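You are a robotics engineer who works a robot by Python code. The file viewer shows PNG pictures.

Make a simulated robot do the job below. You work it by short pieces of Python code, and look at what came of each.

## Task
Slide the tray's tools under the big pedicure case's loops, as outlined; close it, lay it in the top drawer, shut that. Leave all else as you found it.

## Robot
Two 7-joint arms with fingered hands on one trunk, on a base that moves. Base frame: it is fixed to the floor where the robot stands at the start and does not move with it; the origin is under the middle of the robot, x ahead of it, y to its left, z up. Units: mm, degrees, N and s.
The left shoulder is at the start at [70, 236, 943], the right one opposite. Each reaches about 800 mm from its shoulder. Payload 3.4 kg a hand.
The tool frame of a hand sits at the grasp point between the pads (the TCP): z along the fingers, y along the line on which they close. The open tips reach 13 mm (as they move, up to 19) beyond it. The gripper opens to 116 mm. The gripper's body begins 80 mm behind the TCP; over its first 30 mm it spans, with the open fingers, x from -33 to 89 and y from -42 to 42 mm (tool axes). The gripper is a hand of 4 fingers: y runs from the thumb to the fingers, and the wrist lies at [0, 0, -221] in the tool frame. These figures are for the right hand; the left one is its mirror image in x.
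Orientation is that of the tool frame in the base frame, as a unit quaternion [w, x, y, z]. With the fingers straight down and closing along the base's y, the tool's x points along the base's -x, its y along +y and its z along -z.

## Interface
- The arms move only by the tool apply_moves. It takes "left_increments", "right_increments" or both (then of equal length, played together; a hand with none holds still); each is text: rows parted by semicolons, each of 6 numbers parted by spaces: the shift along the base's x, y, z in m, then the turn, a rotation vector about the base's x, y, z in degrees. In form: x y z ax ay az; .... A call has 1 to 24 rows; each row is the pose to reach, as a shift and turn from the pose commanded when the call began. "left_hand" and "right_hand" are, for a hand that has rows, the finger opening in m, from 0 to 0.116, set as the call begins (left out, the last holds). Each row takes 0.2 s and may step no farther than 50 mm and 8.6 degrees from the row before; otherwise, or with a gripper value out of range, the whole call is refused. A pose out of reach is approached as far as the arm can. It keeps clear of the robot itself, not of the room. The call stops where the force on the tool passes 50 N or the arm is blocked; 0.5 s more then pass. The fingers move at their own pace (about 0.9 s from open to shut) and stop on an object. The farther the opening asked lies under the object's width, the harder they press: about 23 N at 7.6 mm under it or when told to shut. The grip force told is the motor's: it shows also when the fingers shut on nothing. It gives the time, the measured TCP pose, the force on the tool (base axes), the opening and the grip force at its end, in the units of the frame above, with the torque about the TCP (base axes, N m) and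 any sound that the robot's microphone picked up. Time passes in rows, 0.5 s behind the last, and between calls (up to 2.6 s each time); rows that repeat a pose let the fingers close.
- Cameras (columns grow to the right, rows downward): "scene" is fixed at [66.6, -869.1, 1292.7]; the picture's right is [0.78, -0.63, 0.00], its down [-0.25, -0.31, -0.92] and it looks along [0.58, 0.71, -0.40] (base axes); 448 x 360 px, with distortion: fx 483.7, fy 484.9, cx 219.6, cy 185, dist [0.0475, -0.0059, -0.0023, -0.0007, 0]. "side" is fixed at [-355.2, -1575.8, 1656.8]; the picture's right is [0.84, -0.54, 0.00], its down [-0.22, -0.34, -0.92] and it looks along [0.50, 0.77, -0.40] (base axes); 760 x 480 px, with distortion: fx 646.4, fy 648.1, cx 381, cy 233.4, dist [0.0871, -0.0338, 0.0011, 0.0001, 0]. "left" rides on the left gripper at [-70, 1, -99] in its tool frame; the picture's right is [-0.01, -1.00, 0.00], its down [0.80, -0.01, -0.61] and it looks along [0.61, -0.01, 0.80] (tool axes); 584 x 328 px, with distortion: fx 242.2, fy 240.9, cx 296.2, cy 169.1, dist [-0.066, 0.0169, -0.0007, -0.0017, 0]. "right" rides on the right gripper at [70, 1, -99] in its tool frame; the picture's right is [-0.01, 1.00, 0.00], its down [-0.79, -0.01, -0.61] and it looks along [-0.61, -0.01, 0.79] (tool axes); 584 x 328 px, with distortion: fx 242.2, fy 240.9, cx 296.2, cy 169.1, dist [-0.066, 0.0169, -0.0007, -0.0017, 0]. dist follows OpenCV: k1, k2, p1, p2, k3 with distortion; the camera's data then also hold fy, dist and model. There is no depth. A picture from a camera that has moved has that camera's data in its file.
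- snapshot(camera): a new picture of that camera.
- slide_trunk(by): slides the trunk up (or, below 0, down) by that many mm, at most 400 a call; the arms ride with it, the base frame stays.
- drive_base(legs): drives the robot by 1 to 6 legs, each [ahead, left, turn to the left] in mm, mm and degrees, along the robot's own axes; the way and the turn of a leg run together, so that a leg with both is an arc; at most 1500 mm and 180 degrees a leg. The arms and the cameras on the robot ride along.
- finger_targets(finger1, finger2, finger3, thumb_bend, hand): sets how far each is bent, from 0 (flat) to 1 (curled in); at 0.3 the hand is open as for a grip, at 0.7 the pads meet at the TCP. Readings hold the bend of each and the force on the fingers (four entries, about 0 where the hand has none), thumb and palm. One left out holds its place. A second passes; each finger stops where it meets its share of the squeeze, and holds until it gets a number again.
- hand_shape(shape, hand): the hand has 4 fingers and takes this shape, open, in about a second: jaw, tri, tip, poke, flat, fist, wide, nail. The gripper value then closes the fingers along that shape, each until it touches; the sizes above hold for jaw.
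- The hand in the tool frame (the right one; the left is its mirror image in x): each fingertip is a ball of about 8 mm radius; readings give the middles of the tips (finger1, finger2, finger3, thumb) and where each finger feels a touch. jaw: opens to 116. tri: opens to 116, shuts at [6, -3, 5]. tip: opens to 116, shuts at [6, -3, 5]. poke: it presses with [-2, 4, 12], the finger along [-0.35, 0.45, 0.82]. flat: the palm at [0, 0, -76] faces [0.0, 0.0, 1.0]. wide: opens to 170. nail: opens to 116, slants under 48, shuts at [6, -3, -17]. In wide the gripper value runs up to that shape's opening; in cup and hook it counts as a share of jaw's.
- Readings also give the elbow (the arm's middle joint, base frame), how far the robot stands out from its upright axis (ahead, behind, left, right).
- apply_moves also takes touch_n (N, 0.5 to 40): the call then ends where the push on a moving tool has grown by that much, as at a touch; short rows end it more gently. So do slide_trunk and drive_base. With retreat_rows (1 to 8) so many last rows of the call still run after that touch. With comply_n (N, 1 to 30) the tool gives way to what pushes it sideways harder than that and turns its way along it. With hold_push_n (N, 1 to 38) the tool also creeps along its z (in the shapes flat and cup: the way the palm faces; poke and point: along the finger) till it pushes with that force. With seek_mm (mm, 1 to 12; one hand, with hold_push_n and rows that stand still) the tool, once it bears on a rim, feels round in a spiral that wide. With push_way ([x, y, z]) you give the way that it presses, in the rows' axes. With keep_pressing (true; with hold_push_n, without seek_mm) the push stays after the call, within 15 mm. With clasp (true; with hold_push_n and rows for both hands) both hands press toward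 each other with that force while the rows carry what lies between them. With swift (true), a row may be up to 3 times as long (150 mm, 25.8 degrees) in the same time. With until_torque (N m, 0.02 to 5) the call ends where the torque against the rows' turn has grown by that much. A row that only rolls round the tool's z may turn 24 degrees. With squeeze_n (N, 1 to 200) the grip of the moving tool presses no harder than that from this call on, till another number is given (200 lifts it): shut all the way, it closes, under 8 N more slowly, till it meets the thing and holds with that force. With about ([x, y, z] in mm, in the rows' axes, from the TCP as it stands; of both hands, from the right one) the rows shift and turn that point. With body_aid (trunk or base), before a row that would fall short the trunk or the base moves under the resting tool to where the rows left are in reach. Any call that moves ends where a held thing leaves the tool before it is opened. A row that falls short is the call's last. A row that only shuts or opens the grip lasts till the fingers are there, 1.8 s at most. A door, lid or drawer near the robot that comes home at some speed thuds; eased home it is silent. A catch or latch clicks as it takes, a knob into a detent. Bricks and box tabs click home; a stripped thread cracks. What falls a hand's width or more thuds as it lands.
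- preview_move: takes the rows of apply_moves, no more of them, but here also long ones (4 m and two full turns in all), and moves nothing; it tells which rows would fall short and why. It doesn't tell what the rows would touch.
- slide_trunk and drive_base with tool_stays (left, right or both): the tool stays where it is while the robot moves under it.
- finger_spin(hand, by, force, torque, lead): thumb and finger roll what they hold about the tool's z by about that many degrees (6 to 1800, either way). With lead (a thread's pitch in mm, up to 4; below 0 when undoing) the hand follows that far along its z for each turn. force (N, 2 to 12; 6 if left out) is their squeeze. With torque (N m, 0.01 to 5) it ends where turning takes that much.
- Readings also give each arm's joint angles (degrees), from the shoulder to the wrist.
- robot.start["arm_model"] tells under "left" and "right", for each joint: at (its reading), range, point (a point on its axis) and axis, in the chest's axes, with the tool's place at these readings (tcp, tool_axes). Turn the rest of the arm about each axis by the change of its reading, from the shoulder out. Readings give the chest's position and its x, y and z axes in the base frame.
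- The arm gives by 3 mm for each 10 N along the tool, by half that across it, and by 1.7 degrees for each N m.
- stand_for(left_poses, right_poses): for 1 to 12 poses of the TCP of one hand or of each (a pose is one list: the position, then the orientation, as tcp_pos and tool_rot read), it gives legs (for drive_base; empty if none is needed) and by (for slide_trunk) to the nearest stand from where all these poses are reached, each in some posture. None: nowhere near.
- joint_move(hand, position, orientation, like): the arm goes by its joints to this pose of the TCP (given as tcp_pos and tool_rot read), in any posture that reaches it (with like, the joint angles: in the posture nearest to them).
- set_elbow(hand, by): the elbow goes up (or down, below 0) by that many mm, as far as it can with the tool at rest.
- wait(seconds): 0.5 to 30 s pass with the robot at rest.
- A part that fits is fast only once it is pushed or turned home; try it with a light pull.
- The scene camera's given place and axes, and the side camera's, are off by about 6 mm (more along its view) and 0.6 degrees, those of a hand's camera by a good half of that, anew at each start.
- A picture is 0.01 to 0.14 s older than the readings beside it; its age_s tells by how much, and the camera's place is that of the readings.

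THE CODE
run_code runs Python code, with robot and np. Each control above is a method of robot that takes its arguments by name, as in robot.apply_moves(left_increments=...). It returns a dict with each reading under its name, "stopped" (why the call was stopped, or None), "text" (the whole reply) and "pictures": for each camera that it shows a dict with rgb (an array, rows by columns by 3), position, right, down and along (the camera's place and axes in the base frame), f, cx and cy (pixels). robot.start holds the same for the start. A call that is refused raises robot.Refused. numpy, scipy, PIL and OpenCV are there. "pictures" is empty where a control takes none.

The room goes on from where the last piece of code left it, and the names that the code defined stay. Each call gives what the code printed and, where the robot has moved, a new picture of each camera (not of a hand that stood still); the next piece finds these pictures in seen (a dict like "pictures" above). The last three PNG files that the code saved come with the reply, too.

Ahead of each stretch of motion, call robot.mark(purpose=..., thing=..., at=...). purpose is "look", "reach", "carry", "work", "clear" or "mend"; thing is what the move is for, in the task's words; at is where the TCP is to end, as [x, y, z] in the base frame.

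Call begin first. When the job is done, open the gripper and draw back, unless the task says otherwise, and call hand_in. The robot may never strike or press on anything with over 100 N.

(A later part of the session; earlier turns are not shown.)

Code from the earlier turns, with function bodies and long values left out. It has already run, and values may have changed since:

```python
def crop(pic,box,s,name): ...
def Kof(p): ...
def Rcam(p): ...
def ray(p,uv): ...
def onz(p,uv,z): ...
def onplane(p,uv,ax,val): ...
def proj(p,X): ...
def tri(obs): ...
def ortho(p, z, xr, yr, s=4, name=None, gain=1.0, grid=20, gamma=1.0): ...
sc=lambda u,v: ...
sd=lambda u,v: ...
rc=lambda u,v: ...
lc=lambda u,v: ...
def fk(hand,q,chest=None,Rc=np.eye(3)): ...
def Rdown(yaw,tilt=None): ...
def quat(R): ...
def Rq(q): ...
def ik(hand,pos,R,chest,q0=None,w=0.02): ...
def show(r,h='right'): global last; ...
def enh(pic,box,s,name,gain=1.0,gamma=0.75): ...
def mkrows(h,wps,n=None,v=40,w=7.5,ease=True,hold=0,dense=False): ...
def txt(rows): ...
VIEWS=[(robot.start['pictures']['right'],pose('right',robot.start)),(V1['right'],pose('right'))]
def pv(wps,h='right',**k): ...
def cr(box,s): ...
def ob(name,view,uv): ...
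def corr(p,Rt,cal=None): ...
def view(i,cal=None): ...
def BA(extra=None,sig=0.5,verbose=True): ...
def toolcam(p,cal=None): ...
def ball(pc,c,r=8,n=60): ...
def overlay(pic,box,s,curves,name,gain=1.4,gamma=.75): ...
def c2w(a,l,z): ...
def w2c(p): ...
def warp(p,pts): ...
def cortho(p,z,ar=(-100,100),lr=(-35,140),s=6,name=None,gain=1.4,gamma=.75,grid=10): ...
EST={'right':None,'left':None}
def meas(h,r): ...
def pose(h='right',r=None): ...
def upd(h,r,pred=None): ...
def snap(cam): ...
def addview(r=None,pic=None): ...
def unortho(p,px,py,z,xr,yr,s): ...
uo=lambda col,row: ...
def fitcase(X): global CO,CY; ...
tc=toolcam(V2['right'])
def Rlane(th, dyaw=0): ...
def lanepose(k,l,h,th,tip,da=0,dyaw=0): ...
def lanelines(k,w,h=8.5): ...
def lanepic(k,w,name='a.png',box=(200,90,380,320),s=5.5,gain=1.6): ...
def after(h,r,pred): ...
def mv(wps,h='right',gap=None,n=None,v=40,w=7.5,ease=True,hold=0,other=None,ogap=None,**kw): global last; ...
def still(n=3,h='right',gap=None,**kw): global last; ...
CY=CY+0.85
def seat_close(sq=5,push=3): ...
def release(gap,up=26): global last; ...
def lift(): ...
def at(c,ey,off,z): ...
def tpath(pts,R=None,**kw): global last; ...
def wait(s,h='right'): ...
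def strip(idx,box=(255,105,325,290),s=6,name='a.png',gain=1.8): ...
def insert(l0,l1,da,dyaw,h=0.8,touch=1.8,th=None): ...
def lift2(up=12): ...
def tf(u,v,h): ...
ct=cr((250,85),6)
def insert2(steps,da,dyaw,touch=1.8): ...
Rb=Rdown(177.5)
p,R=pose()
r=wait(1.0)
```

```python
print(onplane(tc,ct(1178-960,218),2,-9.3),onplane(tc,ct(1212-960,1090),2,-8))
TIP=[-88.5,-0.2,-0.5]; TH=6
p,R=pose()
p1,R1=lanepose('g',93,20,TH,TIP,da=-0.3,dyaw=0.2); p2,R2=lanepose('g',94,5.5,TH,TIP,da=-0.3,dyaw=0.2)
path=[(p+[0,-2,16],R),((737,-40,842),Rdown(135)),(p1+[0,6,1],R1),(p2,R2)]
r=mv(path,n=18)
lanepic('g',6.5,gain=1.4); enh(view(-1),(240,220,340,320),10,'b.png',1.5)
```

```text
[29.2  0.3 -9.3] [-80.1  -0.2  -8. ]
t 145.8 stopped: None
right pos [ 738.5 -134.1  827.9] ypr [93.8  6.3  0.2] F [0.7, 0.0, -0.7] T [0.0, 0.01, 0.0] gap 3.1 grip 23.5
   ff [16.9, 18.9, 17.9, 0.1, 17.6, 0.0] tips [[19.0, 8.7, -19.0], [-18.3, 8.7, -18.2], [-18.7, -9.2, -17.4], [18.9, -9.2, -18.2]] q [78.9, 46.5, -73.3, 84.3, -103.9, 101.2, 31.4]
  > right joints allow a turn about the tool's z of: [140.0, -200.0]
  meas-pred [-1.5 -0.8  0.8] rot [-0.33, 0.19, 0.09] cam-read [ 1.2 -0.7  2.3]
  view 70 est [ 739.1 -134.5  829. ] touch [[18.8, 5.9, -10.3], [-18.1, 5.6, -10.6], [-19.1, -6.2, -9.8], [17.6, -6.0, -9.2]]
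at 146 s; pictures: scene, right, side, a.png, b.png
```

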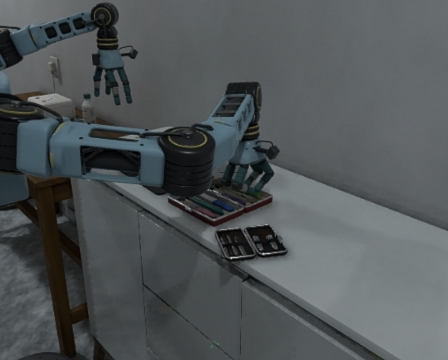

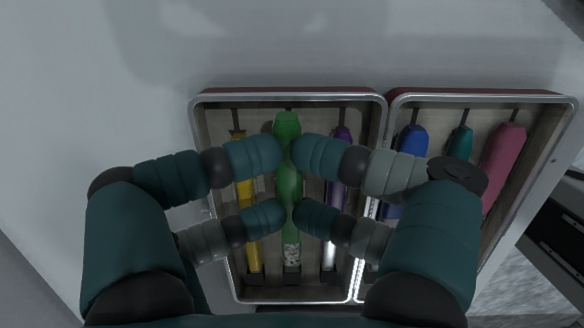

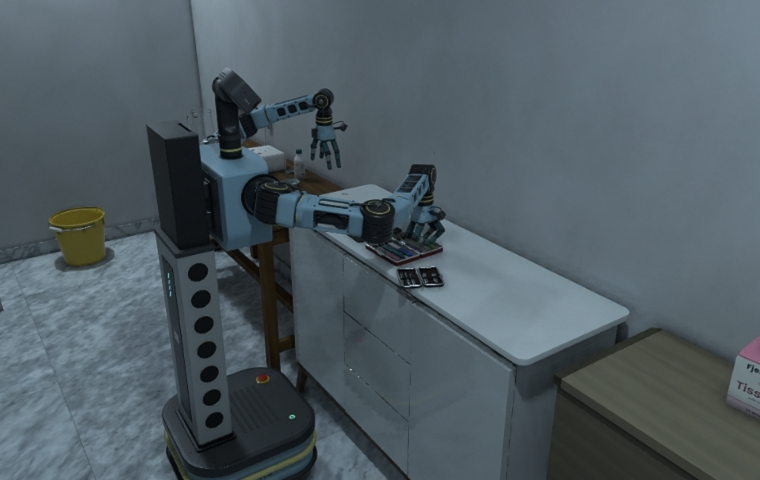

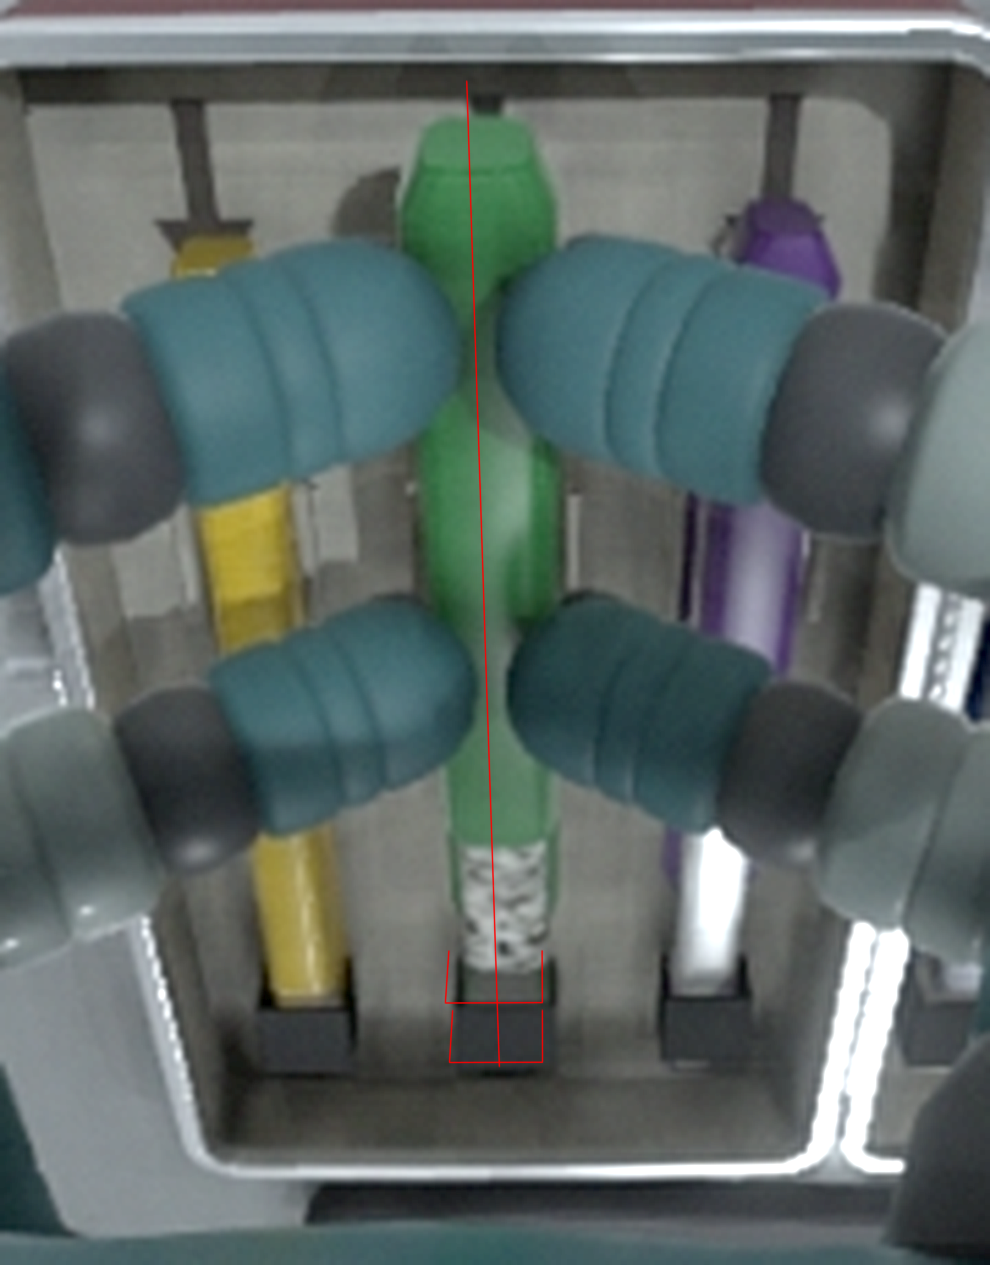

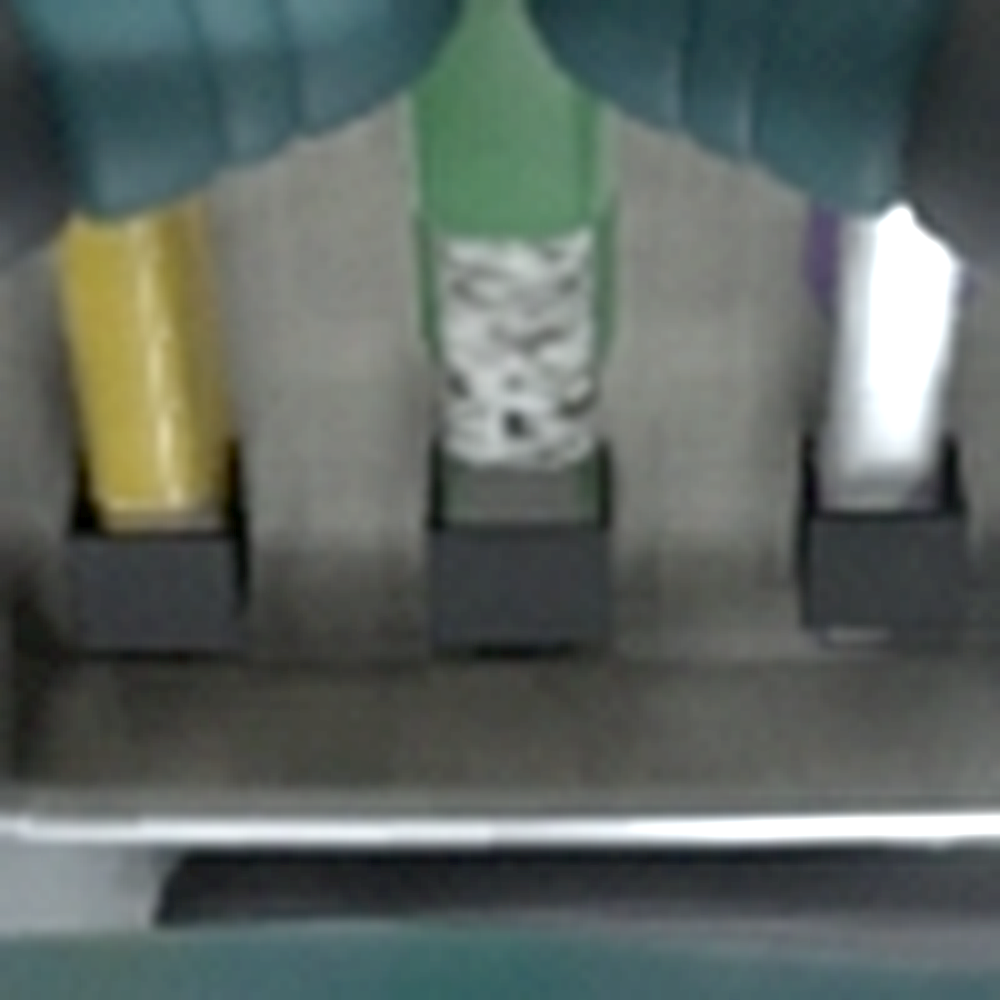

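```python
robot.mark(purpose='work',thing='the green tool under its loop',at=[738,-120,818])
r=insert2([(98,1.0,5.5),(107.5,0.5,2.5)],-0.7,0.0)
lanepic('g',6.5,gain=1.4); enh(view(-1),(240,220,340,320),10,'b.png',1.5)
```

```text
tip now [ 44.4  93.2 819.8]
t 147.5 stopped: None
right pos [ 738.5 -120.1  817.5] ypr [94.   2.4 -0.1] F [0.0, -0.4, 0.2] T [-0.02, -0.03, -0.01] gap 2.9 grip 22.6
   ff [17.7, 18.6, 18.3, 0.0, 18.0, 0.0] tips [[19.0, 8.7, -19.0], [-18.3, 8.7, -18.2], [-18.7, -9.2, -17.4], [18.9, -9.2, -18.2]] q [76.9, 46.6, -72.2, 84.6, -102.1, 98.3, 31.8]
  > right joints allow a turn about the tool's z of: [140.0, -200.0]
  meas-pred [ 1.3  1.  -0.2] rot [0.07, -0.07, 0.15] cam-read [0.8 0.8 0.3]
  view 71 est [ 738.4 -120.1  817.7] touch [[18.5, 5.6, -10.6], [-18.3, 6.4, -9.6], [-18.5, -6.6, -9.7], [17.7, -5.6, -9.9]]
tip [ 44.4 108.  814.4]
at 147 s; pictures: scene, right, side, a.png, b.png
```

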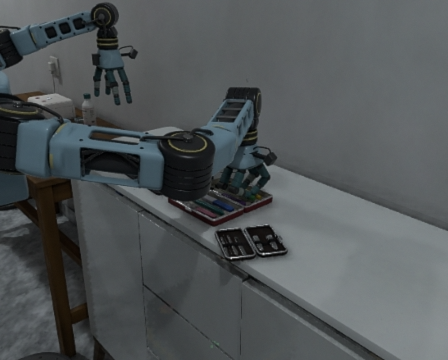

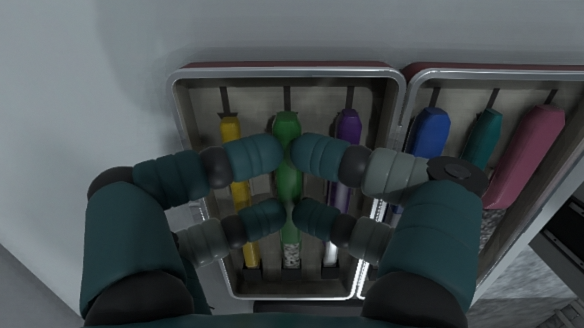

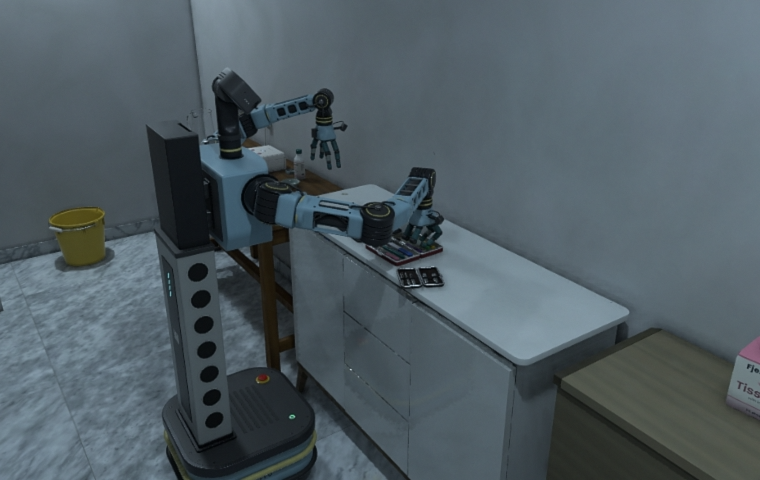

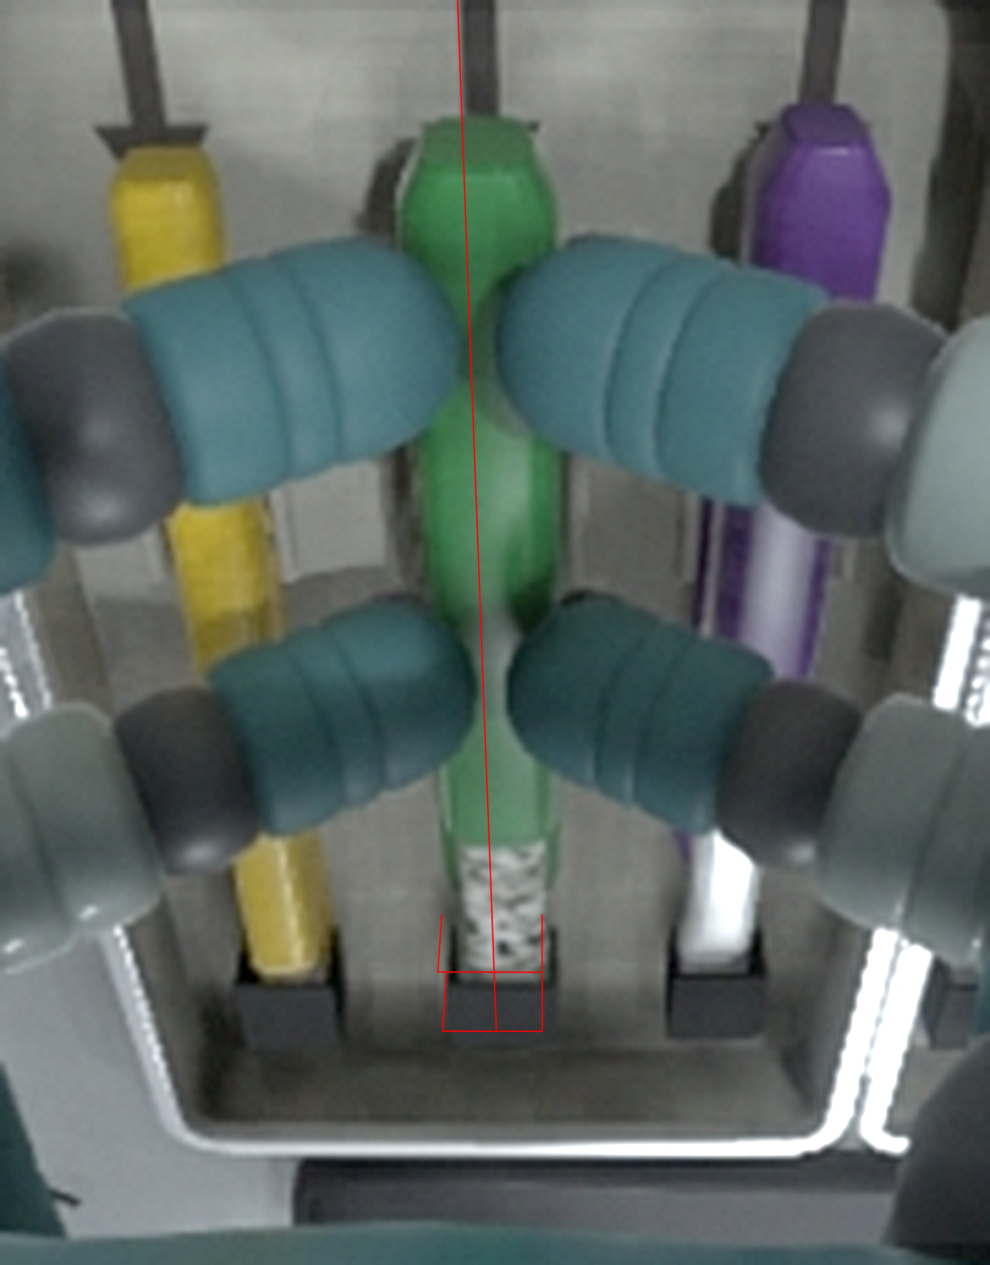

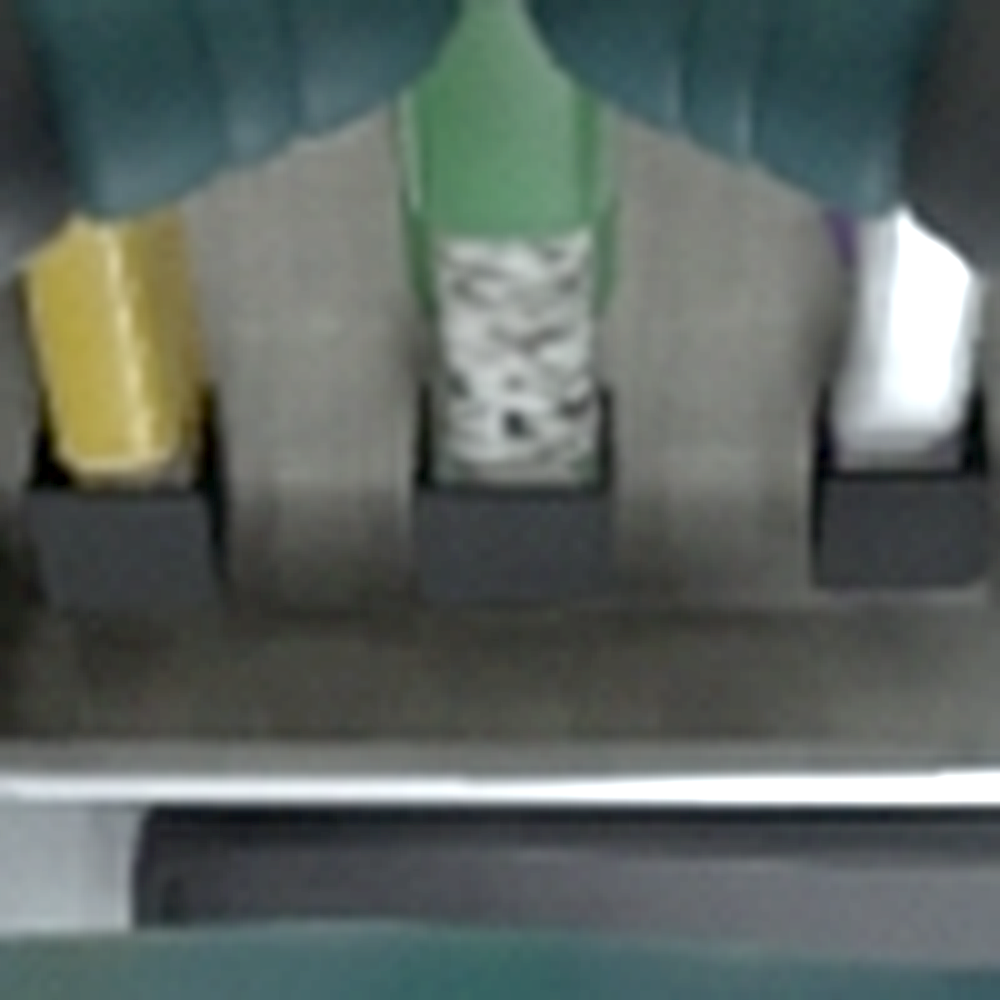

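```python
robot.mark(purpose='clear',thing='the green tool',at=[738,-120,840])
release(11,up=20)
CO=c2w(-1.3,1.0,0); CO[2]=0
EST['left']=None; pl,Rl=pose('left'); print(pl)
RL=Rdown(90+CY)
pathL=[((700,200,900),Rdown(55)),(c2w(0,162,872),RL)]
pathR=[(c2w(73.8,-12,866),Rdown(90+CY))]
print(robot.preview_move(left_increments=txt(mkrows('left',pathL,n=16)),right_increments=txt(mkrows('right',pathR,n=16)))['text'])
cortho(view(-1),814.8,ar=(-100,100),lr=(-35,140),s=6,name='b.png',gain=1.5)
```

```text
t 149.7 stopped: None
right pos [ 738.7 -120.5  835.9] ypr [94.   2.4 -0.1] F [-0.1, 0.0, 0.1] T [0.03, 0.01, 0.02] gap 11.0 grip 0.0
   ff [0.1, 0.0, 0.0, 0.0, 0.1, 0.0] tips [[19.2, 13.3, -18.2], [-18.7, 13.5, -17.7], [-19.8, -13.4, -18.3], [19.0, -13.5, -19.6]] q [78.8, 46.4, -71.4, 84.4, -101.1, 100.6, 31.7]
  > right joints allow a turn about the tool's z of: [140.0, -200.0]
  meas-pred [ 0.7 -0.8 -0.8] rot [0.03, -0.03, 0.06] cam-read [ 0.8 -0.7  2. ]
  view 72 est [ 738.8 -120.6  837.2] touch None
[699.8 431.2 960.2]
every row is in reach
left fingertips at the last pose, as now bent (base frame): [[616.0, 34.0, 866.0], [618.0, -4.0, 866.0], [750.0, 4.0, 866.0], [748.0, 42.0, 866.0]]
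right fingertips at the last pose, as now bent (base frame): [[756.0, -169.0, 884.0], [754.0, -131.0, 884.0], [779.0, -130.0, 885.0], [782.0, -167.0, 885.0]]
at 150 s; pictures: scene, right, side, b.png
```

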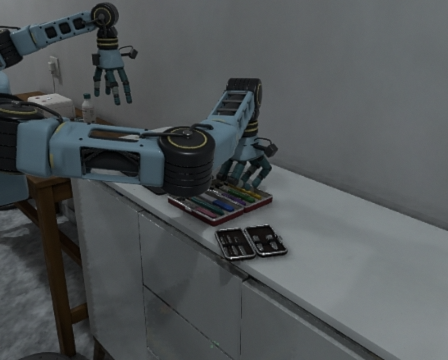

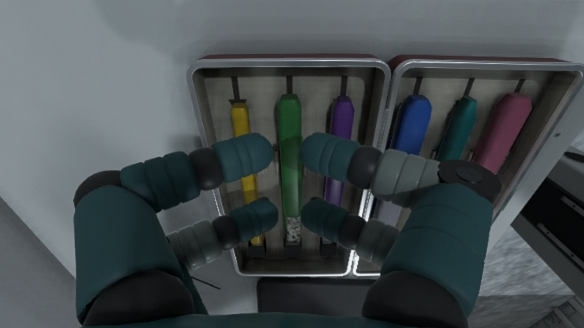

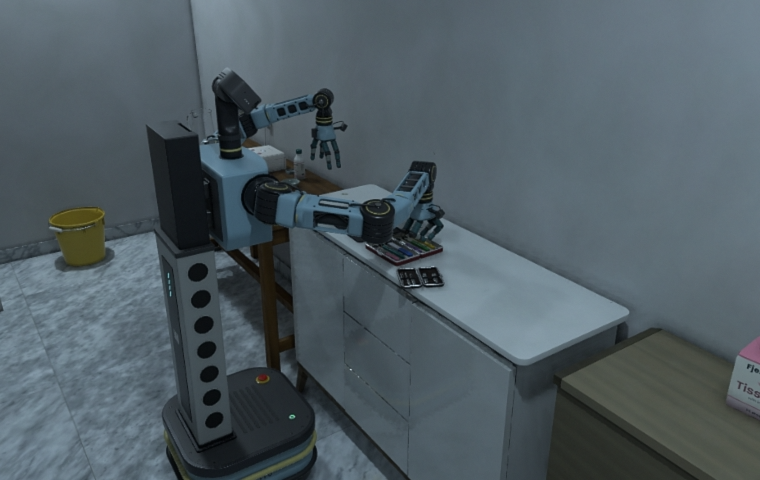

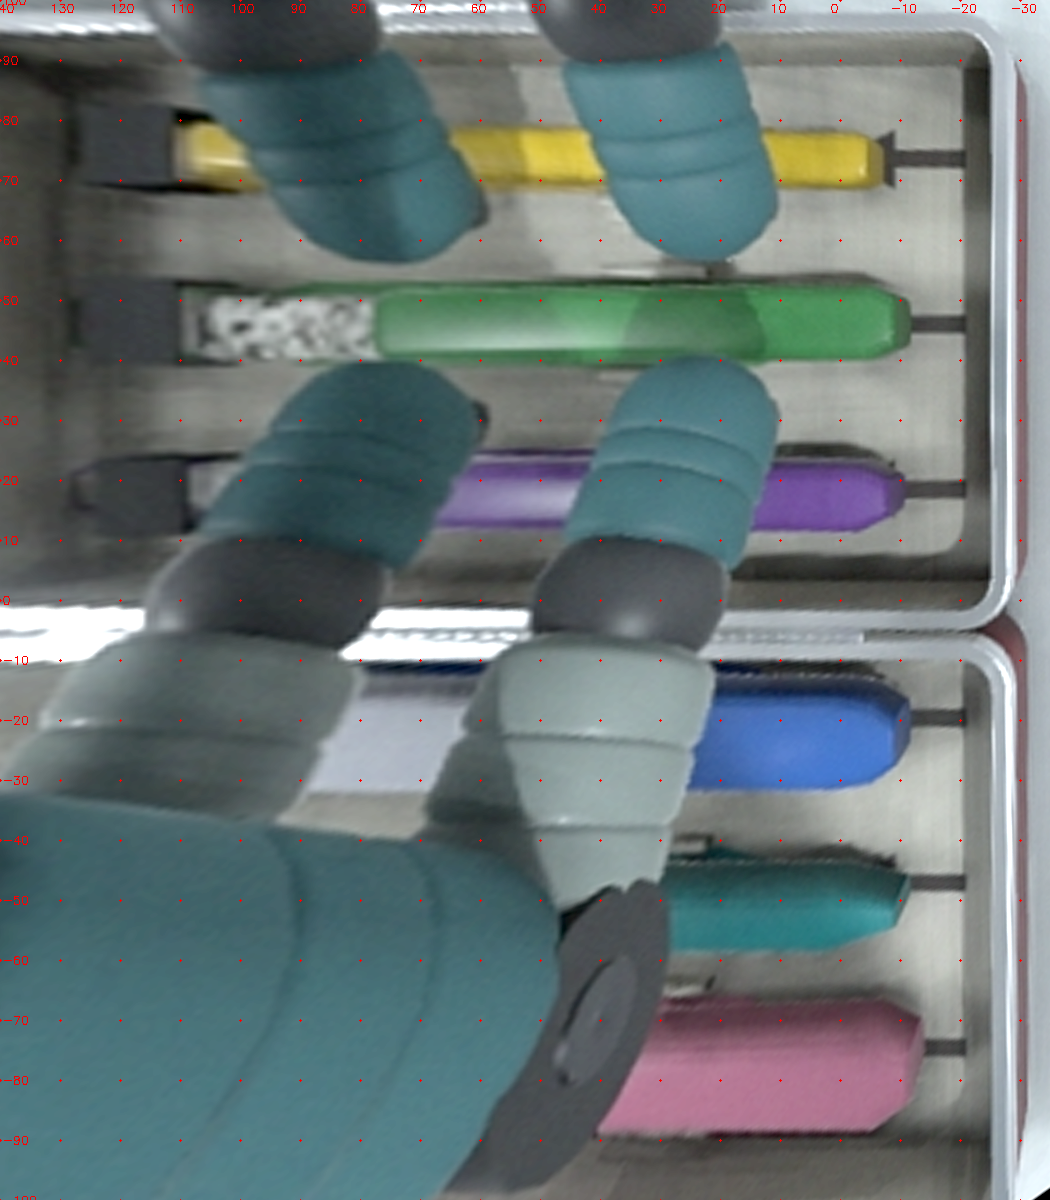

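```python
import inspect
print(CO,CY,pose('right'),pose('left'))
```

```text
[ 693.5 -141.5    0. ] 3.5140060178000705 (array([ 738.8, -120.6,  837.2]), array([[ 0.1, -1. ,  0. ],
       [-1. , -0.1, -0. ],
       [ 0. , -0. , -1. ]])) (array([699.8, 431.2, 960.2]), array([[-1.,  0., -0.],
       [ 0.,  1.,  0.],
       [ 0., -0., -1.]]))
at 150 s; pictures: none, as the robot has not moved
```

```python
sc=snap('scene'); sd=snap('side'); lf=snap('left'); rt=snap('right')
enh(sc,(0,0,448,360),2.5,'a.png',1.1)
enh(sd,(0,0,760,480),1.6,'b.png',1.1)
enh(rt,(0,0,584,328),2,'c.png',1.3)
print(pathL,pathR)
print(last['text'])
```

```text
[((700, 200, 900), array([[-0.6, -0.8,  0. ],
       [-0.8,  0.6,  0. ],
       [ 0. ,  0. , -1. ]])), (array([683.5,  20.2, 872. ]), array([[ 0.1, -1. ,  0. ],
       [-1. , -0.1,  0. ],
       [ 0. ,  0. , -1. ]]))] [(array([ 767.9, -149. ,  866. ]), array([[ 0.1, -1. ,  0. ],
       [-1. , -0.1,  0. ],
       [ 0. ,  0. , -1. ]]))]
t: 149.7
left_tcp_pos: [699.8, 431.2, 960.2]
left_tool_rot: [-0.001, 0.001, 1.0, 0.0]
left_force: [0.1, -1.0, -0.4]
left_wrist_torque: [0.03, -0.02, 0.0]
left_finger_gap: 116.1
left_grip_force: 0.1
left_shape: jaw
left_bend: [0.3, 0.3, 0.3, 0.3]
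left_finger forces: [0.0, 0.0, 0.1, 0.1, 0.1, 0.0]
left_fingertips: [[-19.2, 65.9, 5.0], [19.3, 65.9, 4.4], [18.8, -65.9, 6.4], [-19.1, -66.1, 5.1]]
left_joint angles: [103.2, 53.0, -83.9, 89.9, -81.8, 106.5, -51.5]
left_elbow: [451.4, 587.1, 1095.3]
right_tcp_pos: [738.7, -120.5, 835.9]
right_tool_rot: [0.014, 0.731, -0.682, 0.016]
right_force: [-0.1, 0.0, 0.1]
right_wrist_torque: [0.03, 0.01, 0.02]
right_finger_gap: 11.0
right_grip_force: 0.0
right_shape: nail
right_bend: [0.72, 0.72, 0.72, 0.48]
right_finger forces: [0.1, 0.0, 0.0, 0.0, 0.1, 0.0]
right_fingertips: [[19.2, 13.3, -18.2], [-18.7, 13.5, -17.7], [-19.8, -13.4, -18.3], [19.0, -13.5, -19.6]]
right_joint angles: [78.8, 46.4, -71.4, 84.4, -101.1, 100.6, 31.7]
right_elbow: [474.7, -262.6, 1014.0]
right joints allow a turn about the tool's z of: [140.0, -200.0]
trunk travel left (down, up): [-549.0, 391.0]
robot x, y, heading: [200.2, 151.6, -0.2]
stands out: [610.0, 263.0, 504.0, 487.0]
chest position: [203.2, 151.4, 1045.8]
chest axes: [[1.0, -0.0017, -0.0031], [0.0017, 1.0, -0.0001], [0.0031, 0.0001, 1.0]]
at 150 s; pictures: a.png, b.png, c.png
```

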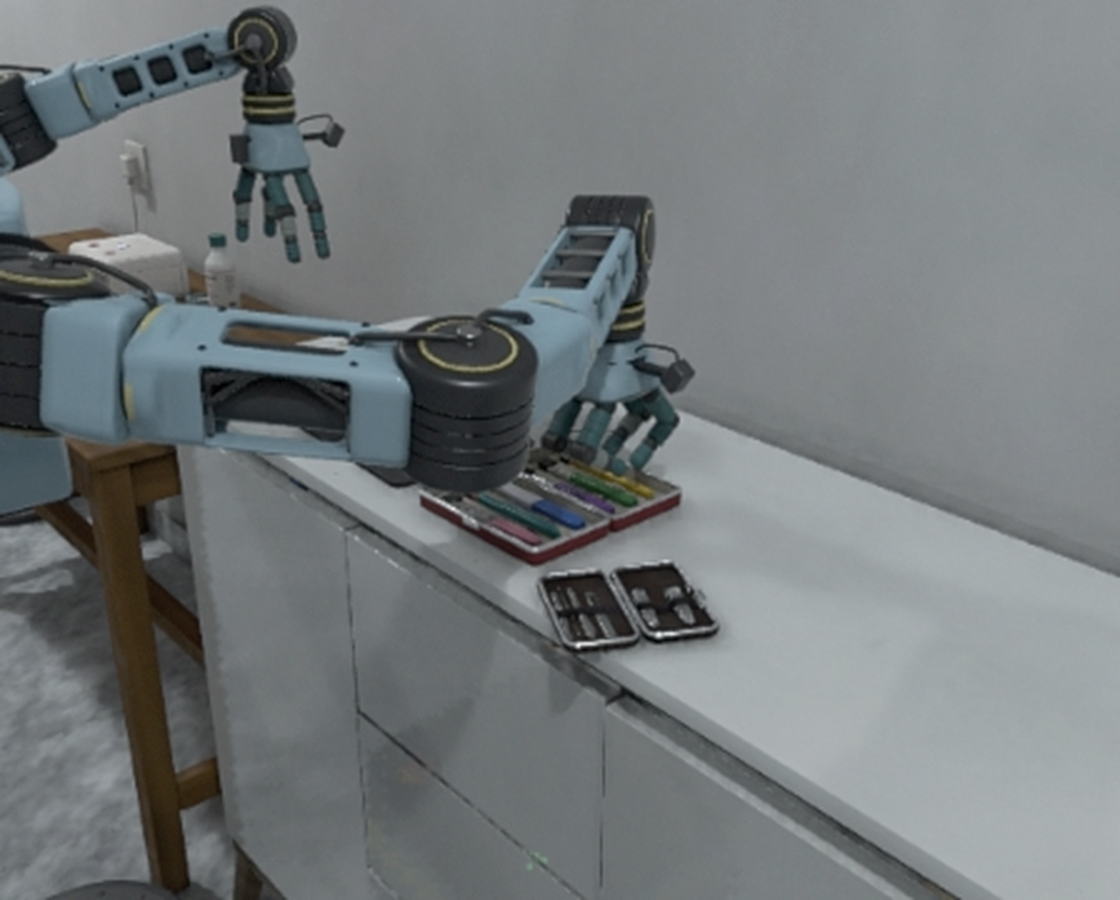

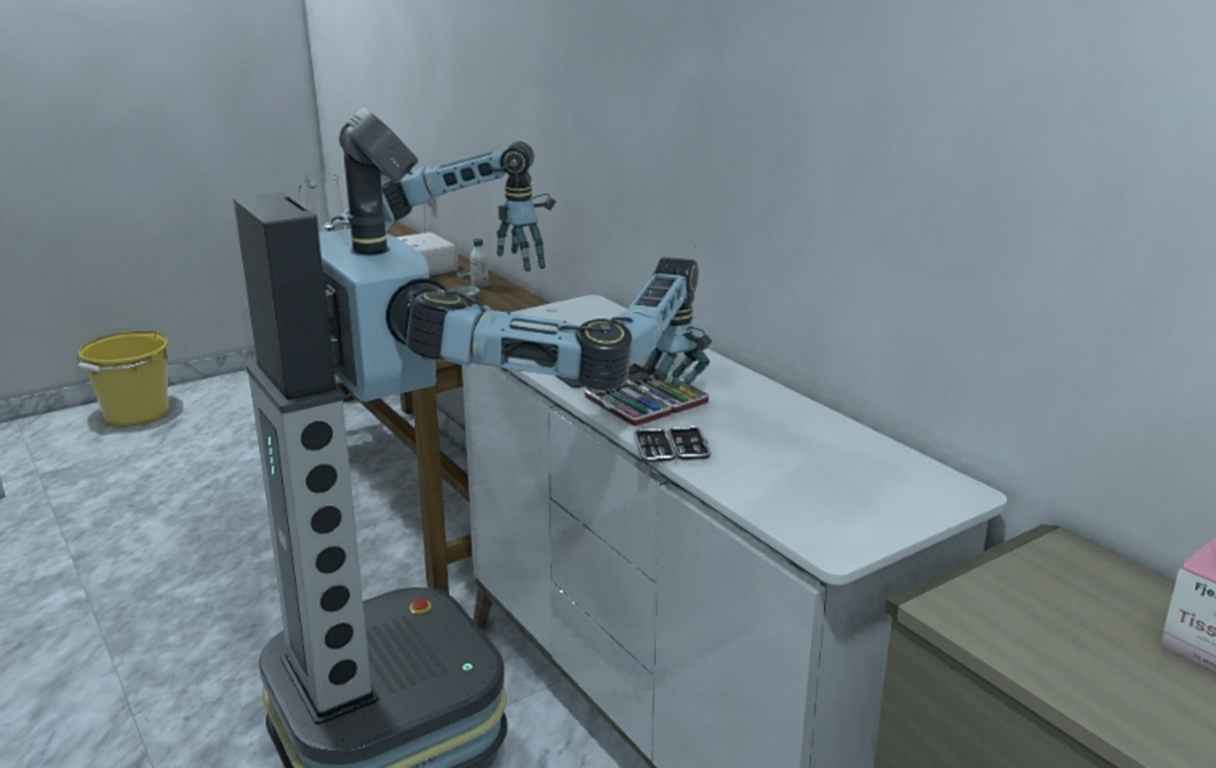

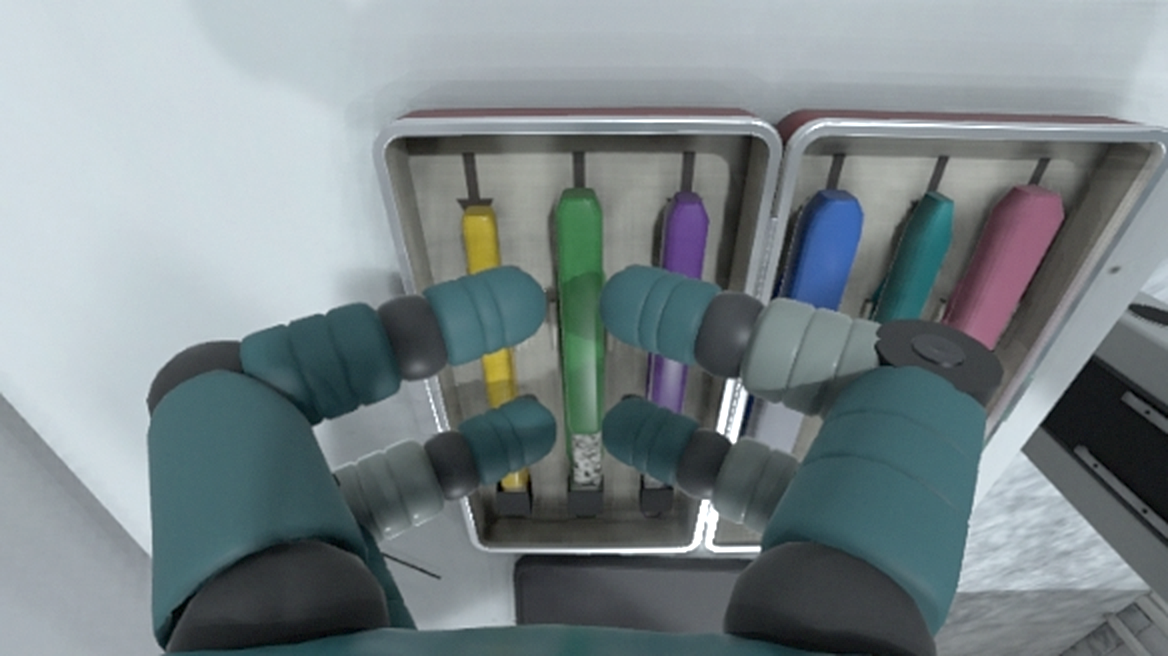

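```python
p=view(-1)
cortho(p,818,(-110,110),(-40,220),s=4,name='a.png',gain=1.5)
enh(lf,(0,0,584,328),2,'b.png',1.2)
print(len(VIEWS))
for i in range(len(VIEWS)-12,len(VIEWS)): print(i,VIEWS[i][1][0].round(0))
```

```text
73
61 [707.  68. 820.]
62 [ 648. -138.  825.]
63 [ 646. -123.  818.]
64 [ 643. -122.  840.]
65 [732.  35. 817.]
66 [730.  33. 812.]
67 [730.  33. 812.]
68 [732.  34. 819.]
69 [732.  34. 819.]
70 [ 739. -134.  829.]
71 [ 738. -120.  818.]
72 [ 739. -121.  837.]
at 150 s; pictures: a.png, b.png
```

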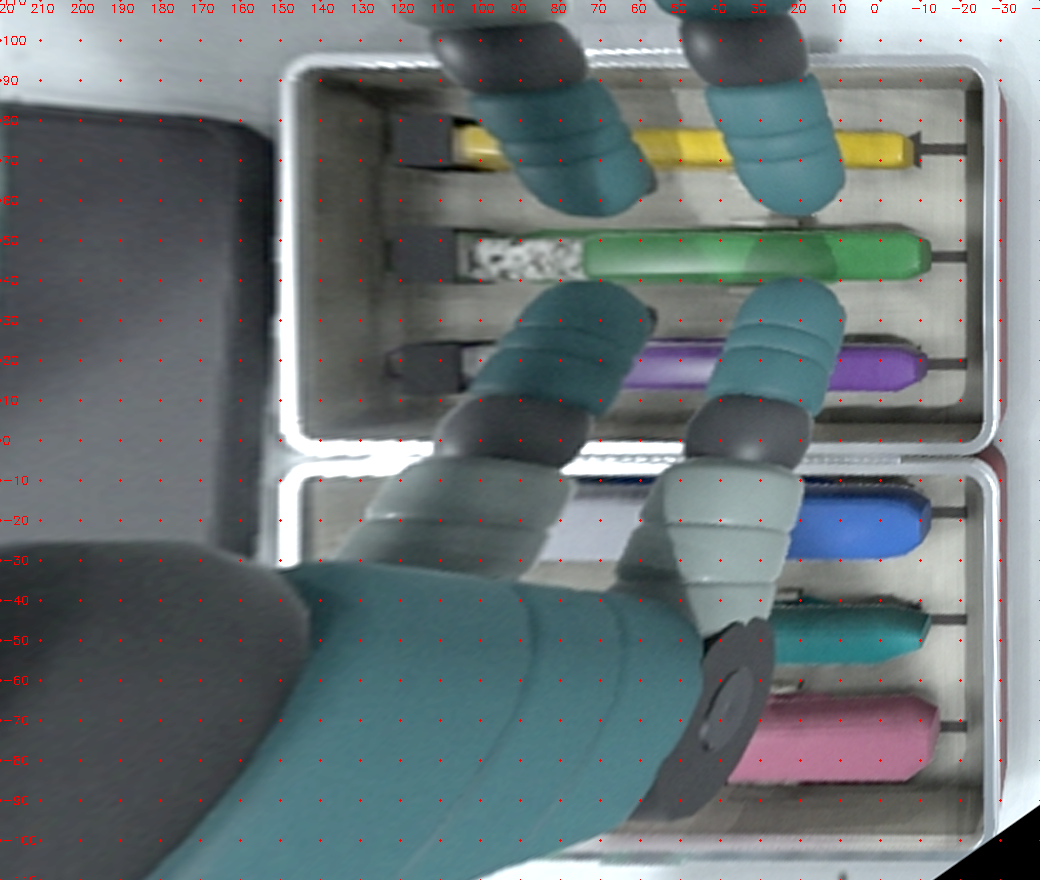

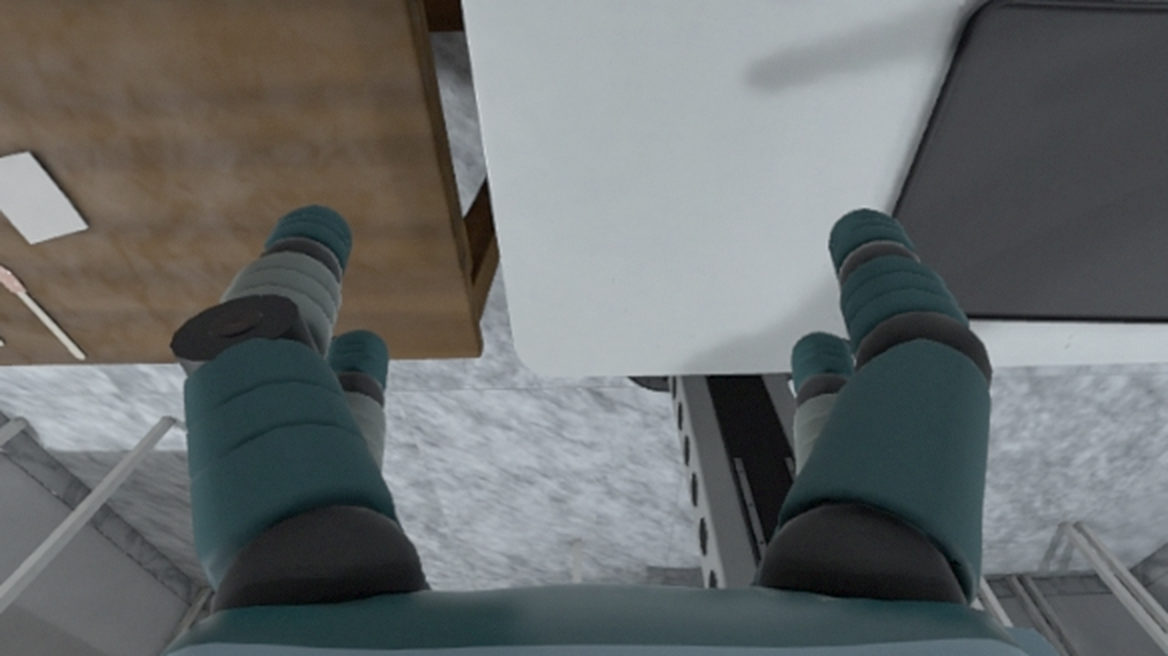

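```python
robot.mark(purpose='reach',thing='big pedicure case (steady its loop end)',at=c2w(0,160,830.5).round(1).tolist())
r=mv(pathR,n=16,other=pathL,ogap=110)
lf=snap('left'); enh(lf,(0,0,584,328),2,'a.png',1.2)
cortho(view(-1),816,(-110,110),(-40,220),s=4,name='b.png',gain=1.5)
```

```text
t 154.0 stopped: None
left pos [682.3  18.9 870.1] ypr [93.5 -0.3  0.2] F [0.0, 0.1, 0.6] T [0.0, -0.02, -0.02] gap 109.6 grip 0.0
   ff [0.1, 0.0, 0.0, 0.1, 0.1, 0.0] tips [[-18.5, 62.9, 3.6], [19.7, 62.1, 5.3], [18.7, -62.5, 3.7], [-19.5, -62.5, 5.0]] q [96.5, -17.4, -90.0, 46.2, -84.3, 93.1, 67.3]
right pos [ 766.8 -150.6  864.8] ypr [93.2 -0.2 -0.3] F [0.3, 1.1, -0.1] T [-0.02, -0.02, -0.01] gap 11.0 grip 0.0
   ff [0.1, 0.0, 0.1, 0.1, 0.0, 0.1] tips [[19.2, 13.3, -18.2], [-18.7, 13.5, -17.7], [-19.8, -13.4, -18.3], [19.0, -13.5, -19.6]] q [82.6, 44.0, -69.8, 72.4, -100.0, 102.2, 23.0]
  > left joints allow a turn about the tool's z of: [230.0, -100.0]
  > right joints allow a turn about the tool's z of: [150.0, -190.0]
  meas-pred [-0.2 -1.2 -1.1] rot [0.17, -0.32, -0.27] cam-read [1.8 0.8 0.3]
  view 73 est [ 767.8 -149.7  865.4] touch None
  meas-pred [-1.2 -1.3 -1.9] rot [0.24, 0.25, -0.03]
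at 154 s; pictures: scene, right, left, side, a.png, b.png
```

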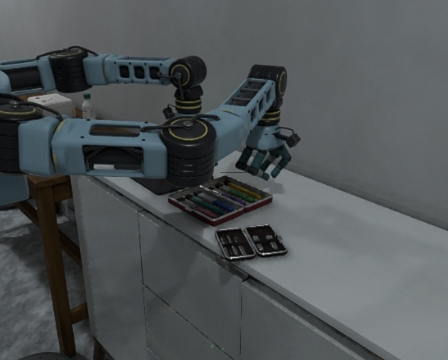

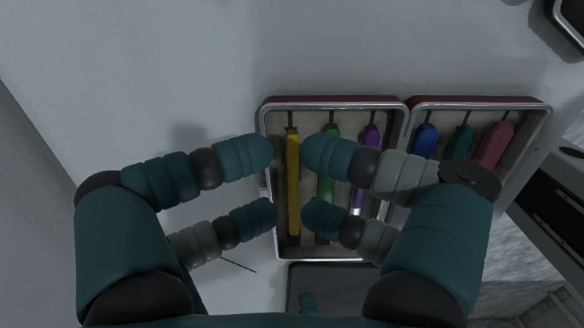

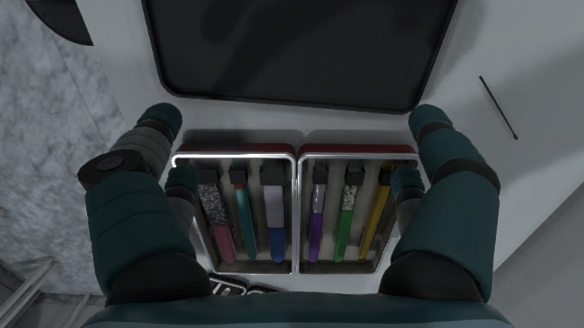

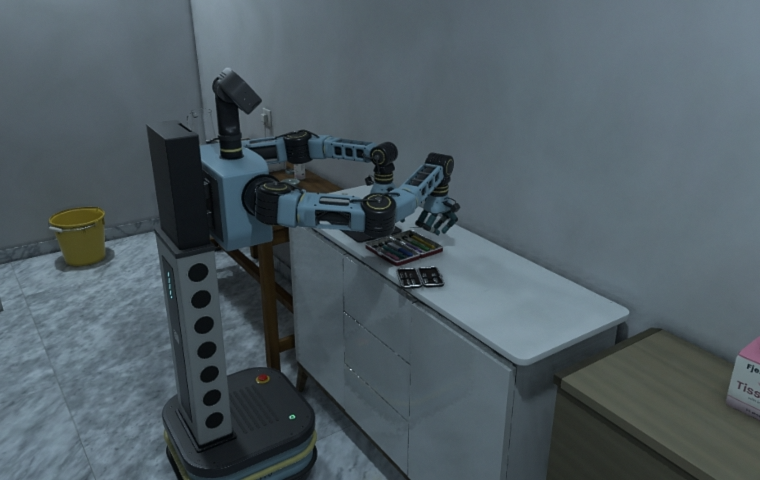

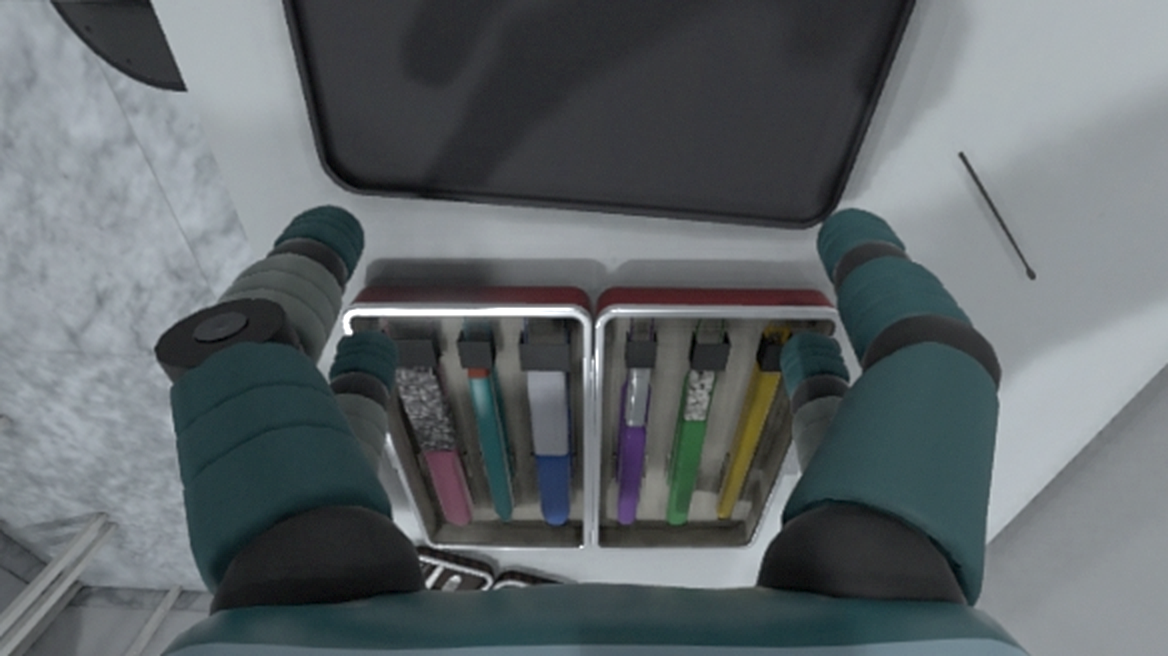

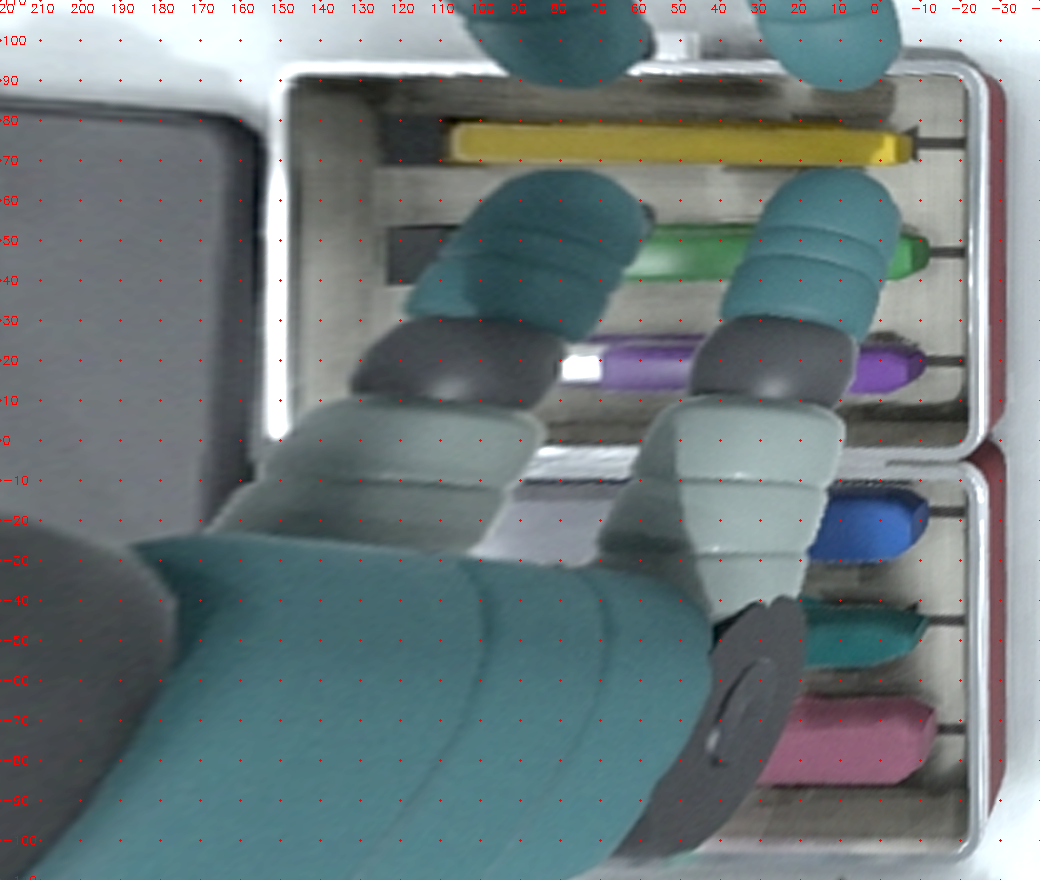

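```python
enh(lf,(165,135,425,285),5,'a.png',1.5)
cortho(lf,816,(-110,110),(-40,200),s=4,name='b.png',gain=1.5)
robot.mark(purpose='reach',thing='yellow tool (its tail)',at=c2w(73.8,-15,838).round(1).tolist())
r=robot.hand_shape(shape='poke',hand='right'); show(r,'right')
print(r['right_bend'])
rt=snap('right'); enh(rt,(0,0,584,328),2,'c.png',1.3)
```

```text
t 155.6 stopped: None
right pos [ 766.3 -150.1  865. ] ypr [93.2 -0.2 -0.3] F [0.2, 0.2, 0.1] T [-0.03, 0.01, 0.01] gap 0.2 grip 0.0
   ff [0.0, 0.0, 0.0, 0.0, 0.0, 0.0] tips [[20.1, 12.0, -17.4], [-19.4, 12.1, -16.9], [-18.7, -12.0, -19.7], [2.2, 3.2, 6.1]] q [82.6, 44.1, -69.8, 72.6, -99.9, 102.3, 23.1]
[0.73, 0.73, 0.73, 0.26]
at 156 s; pictures: scene, right, side, a.png, b.png, c.png
```

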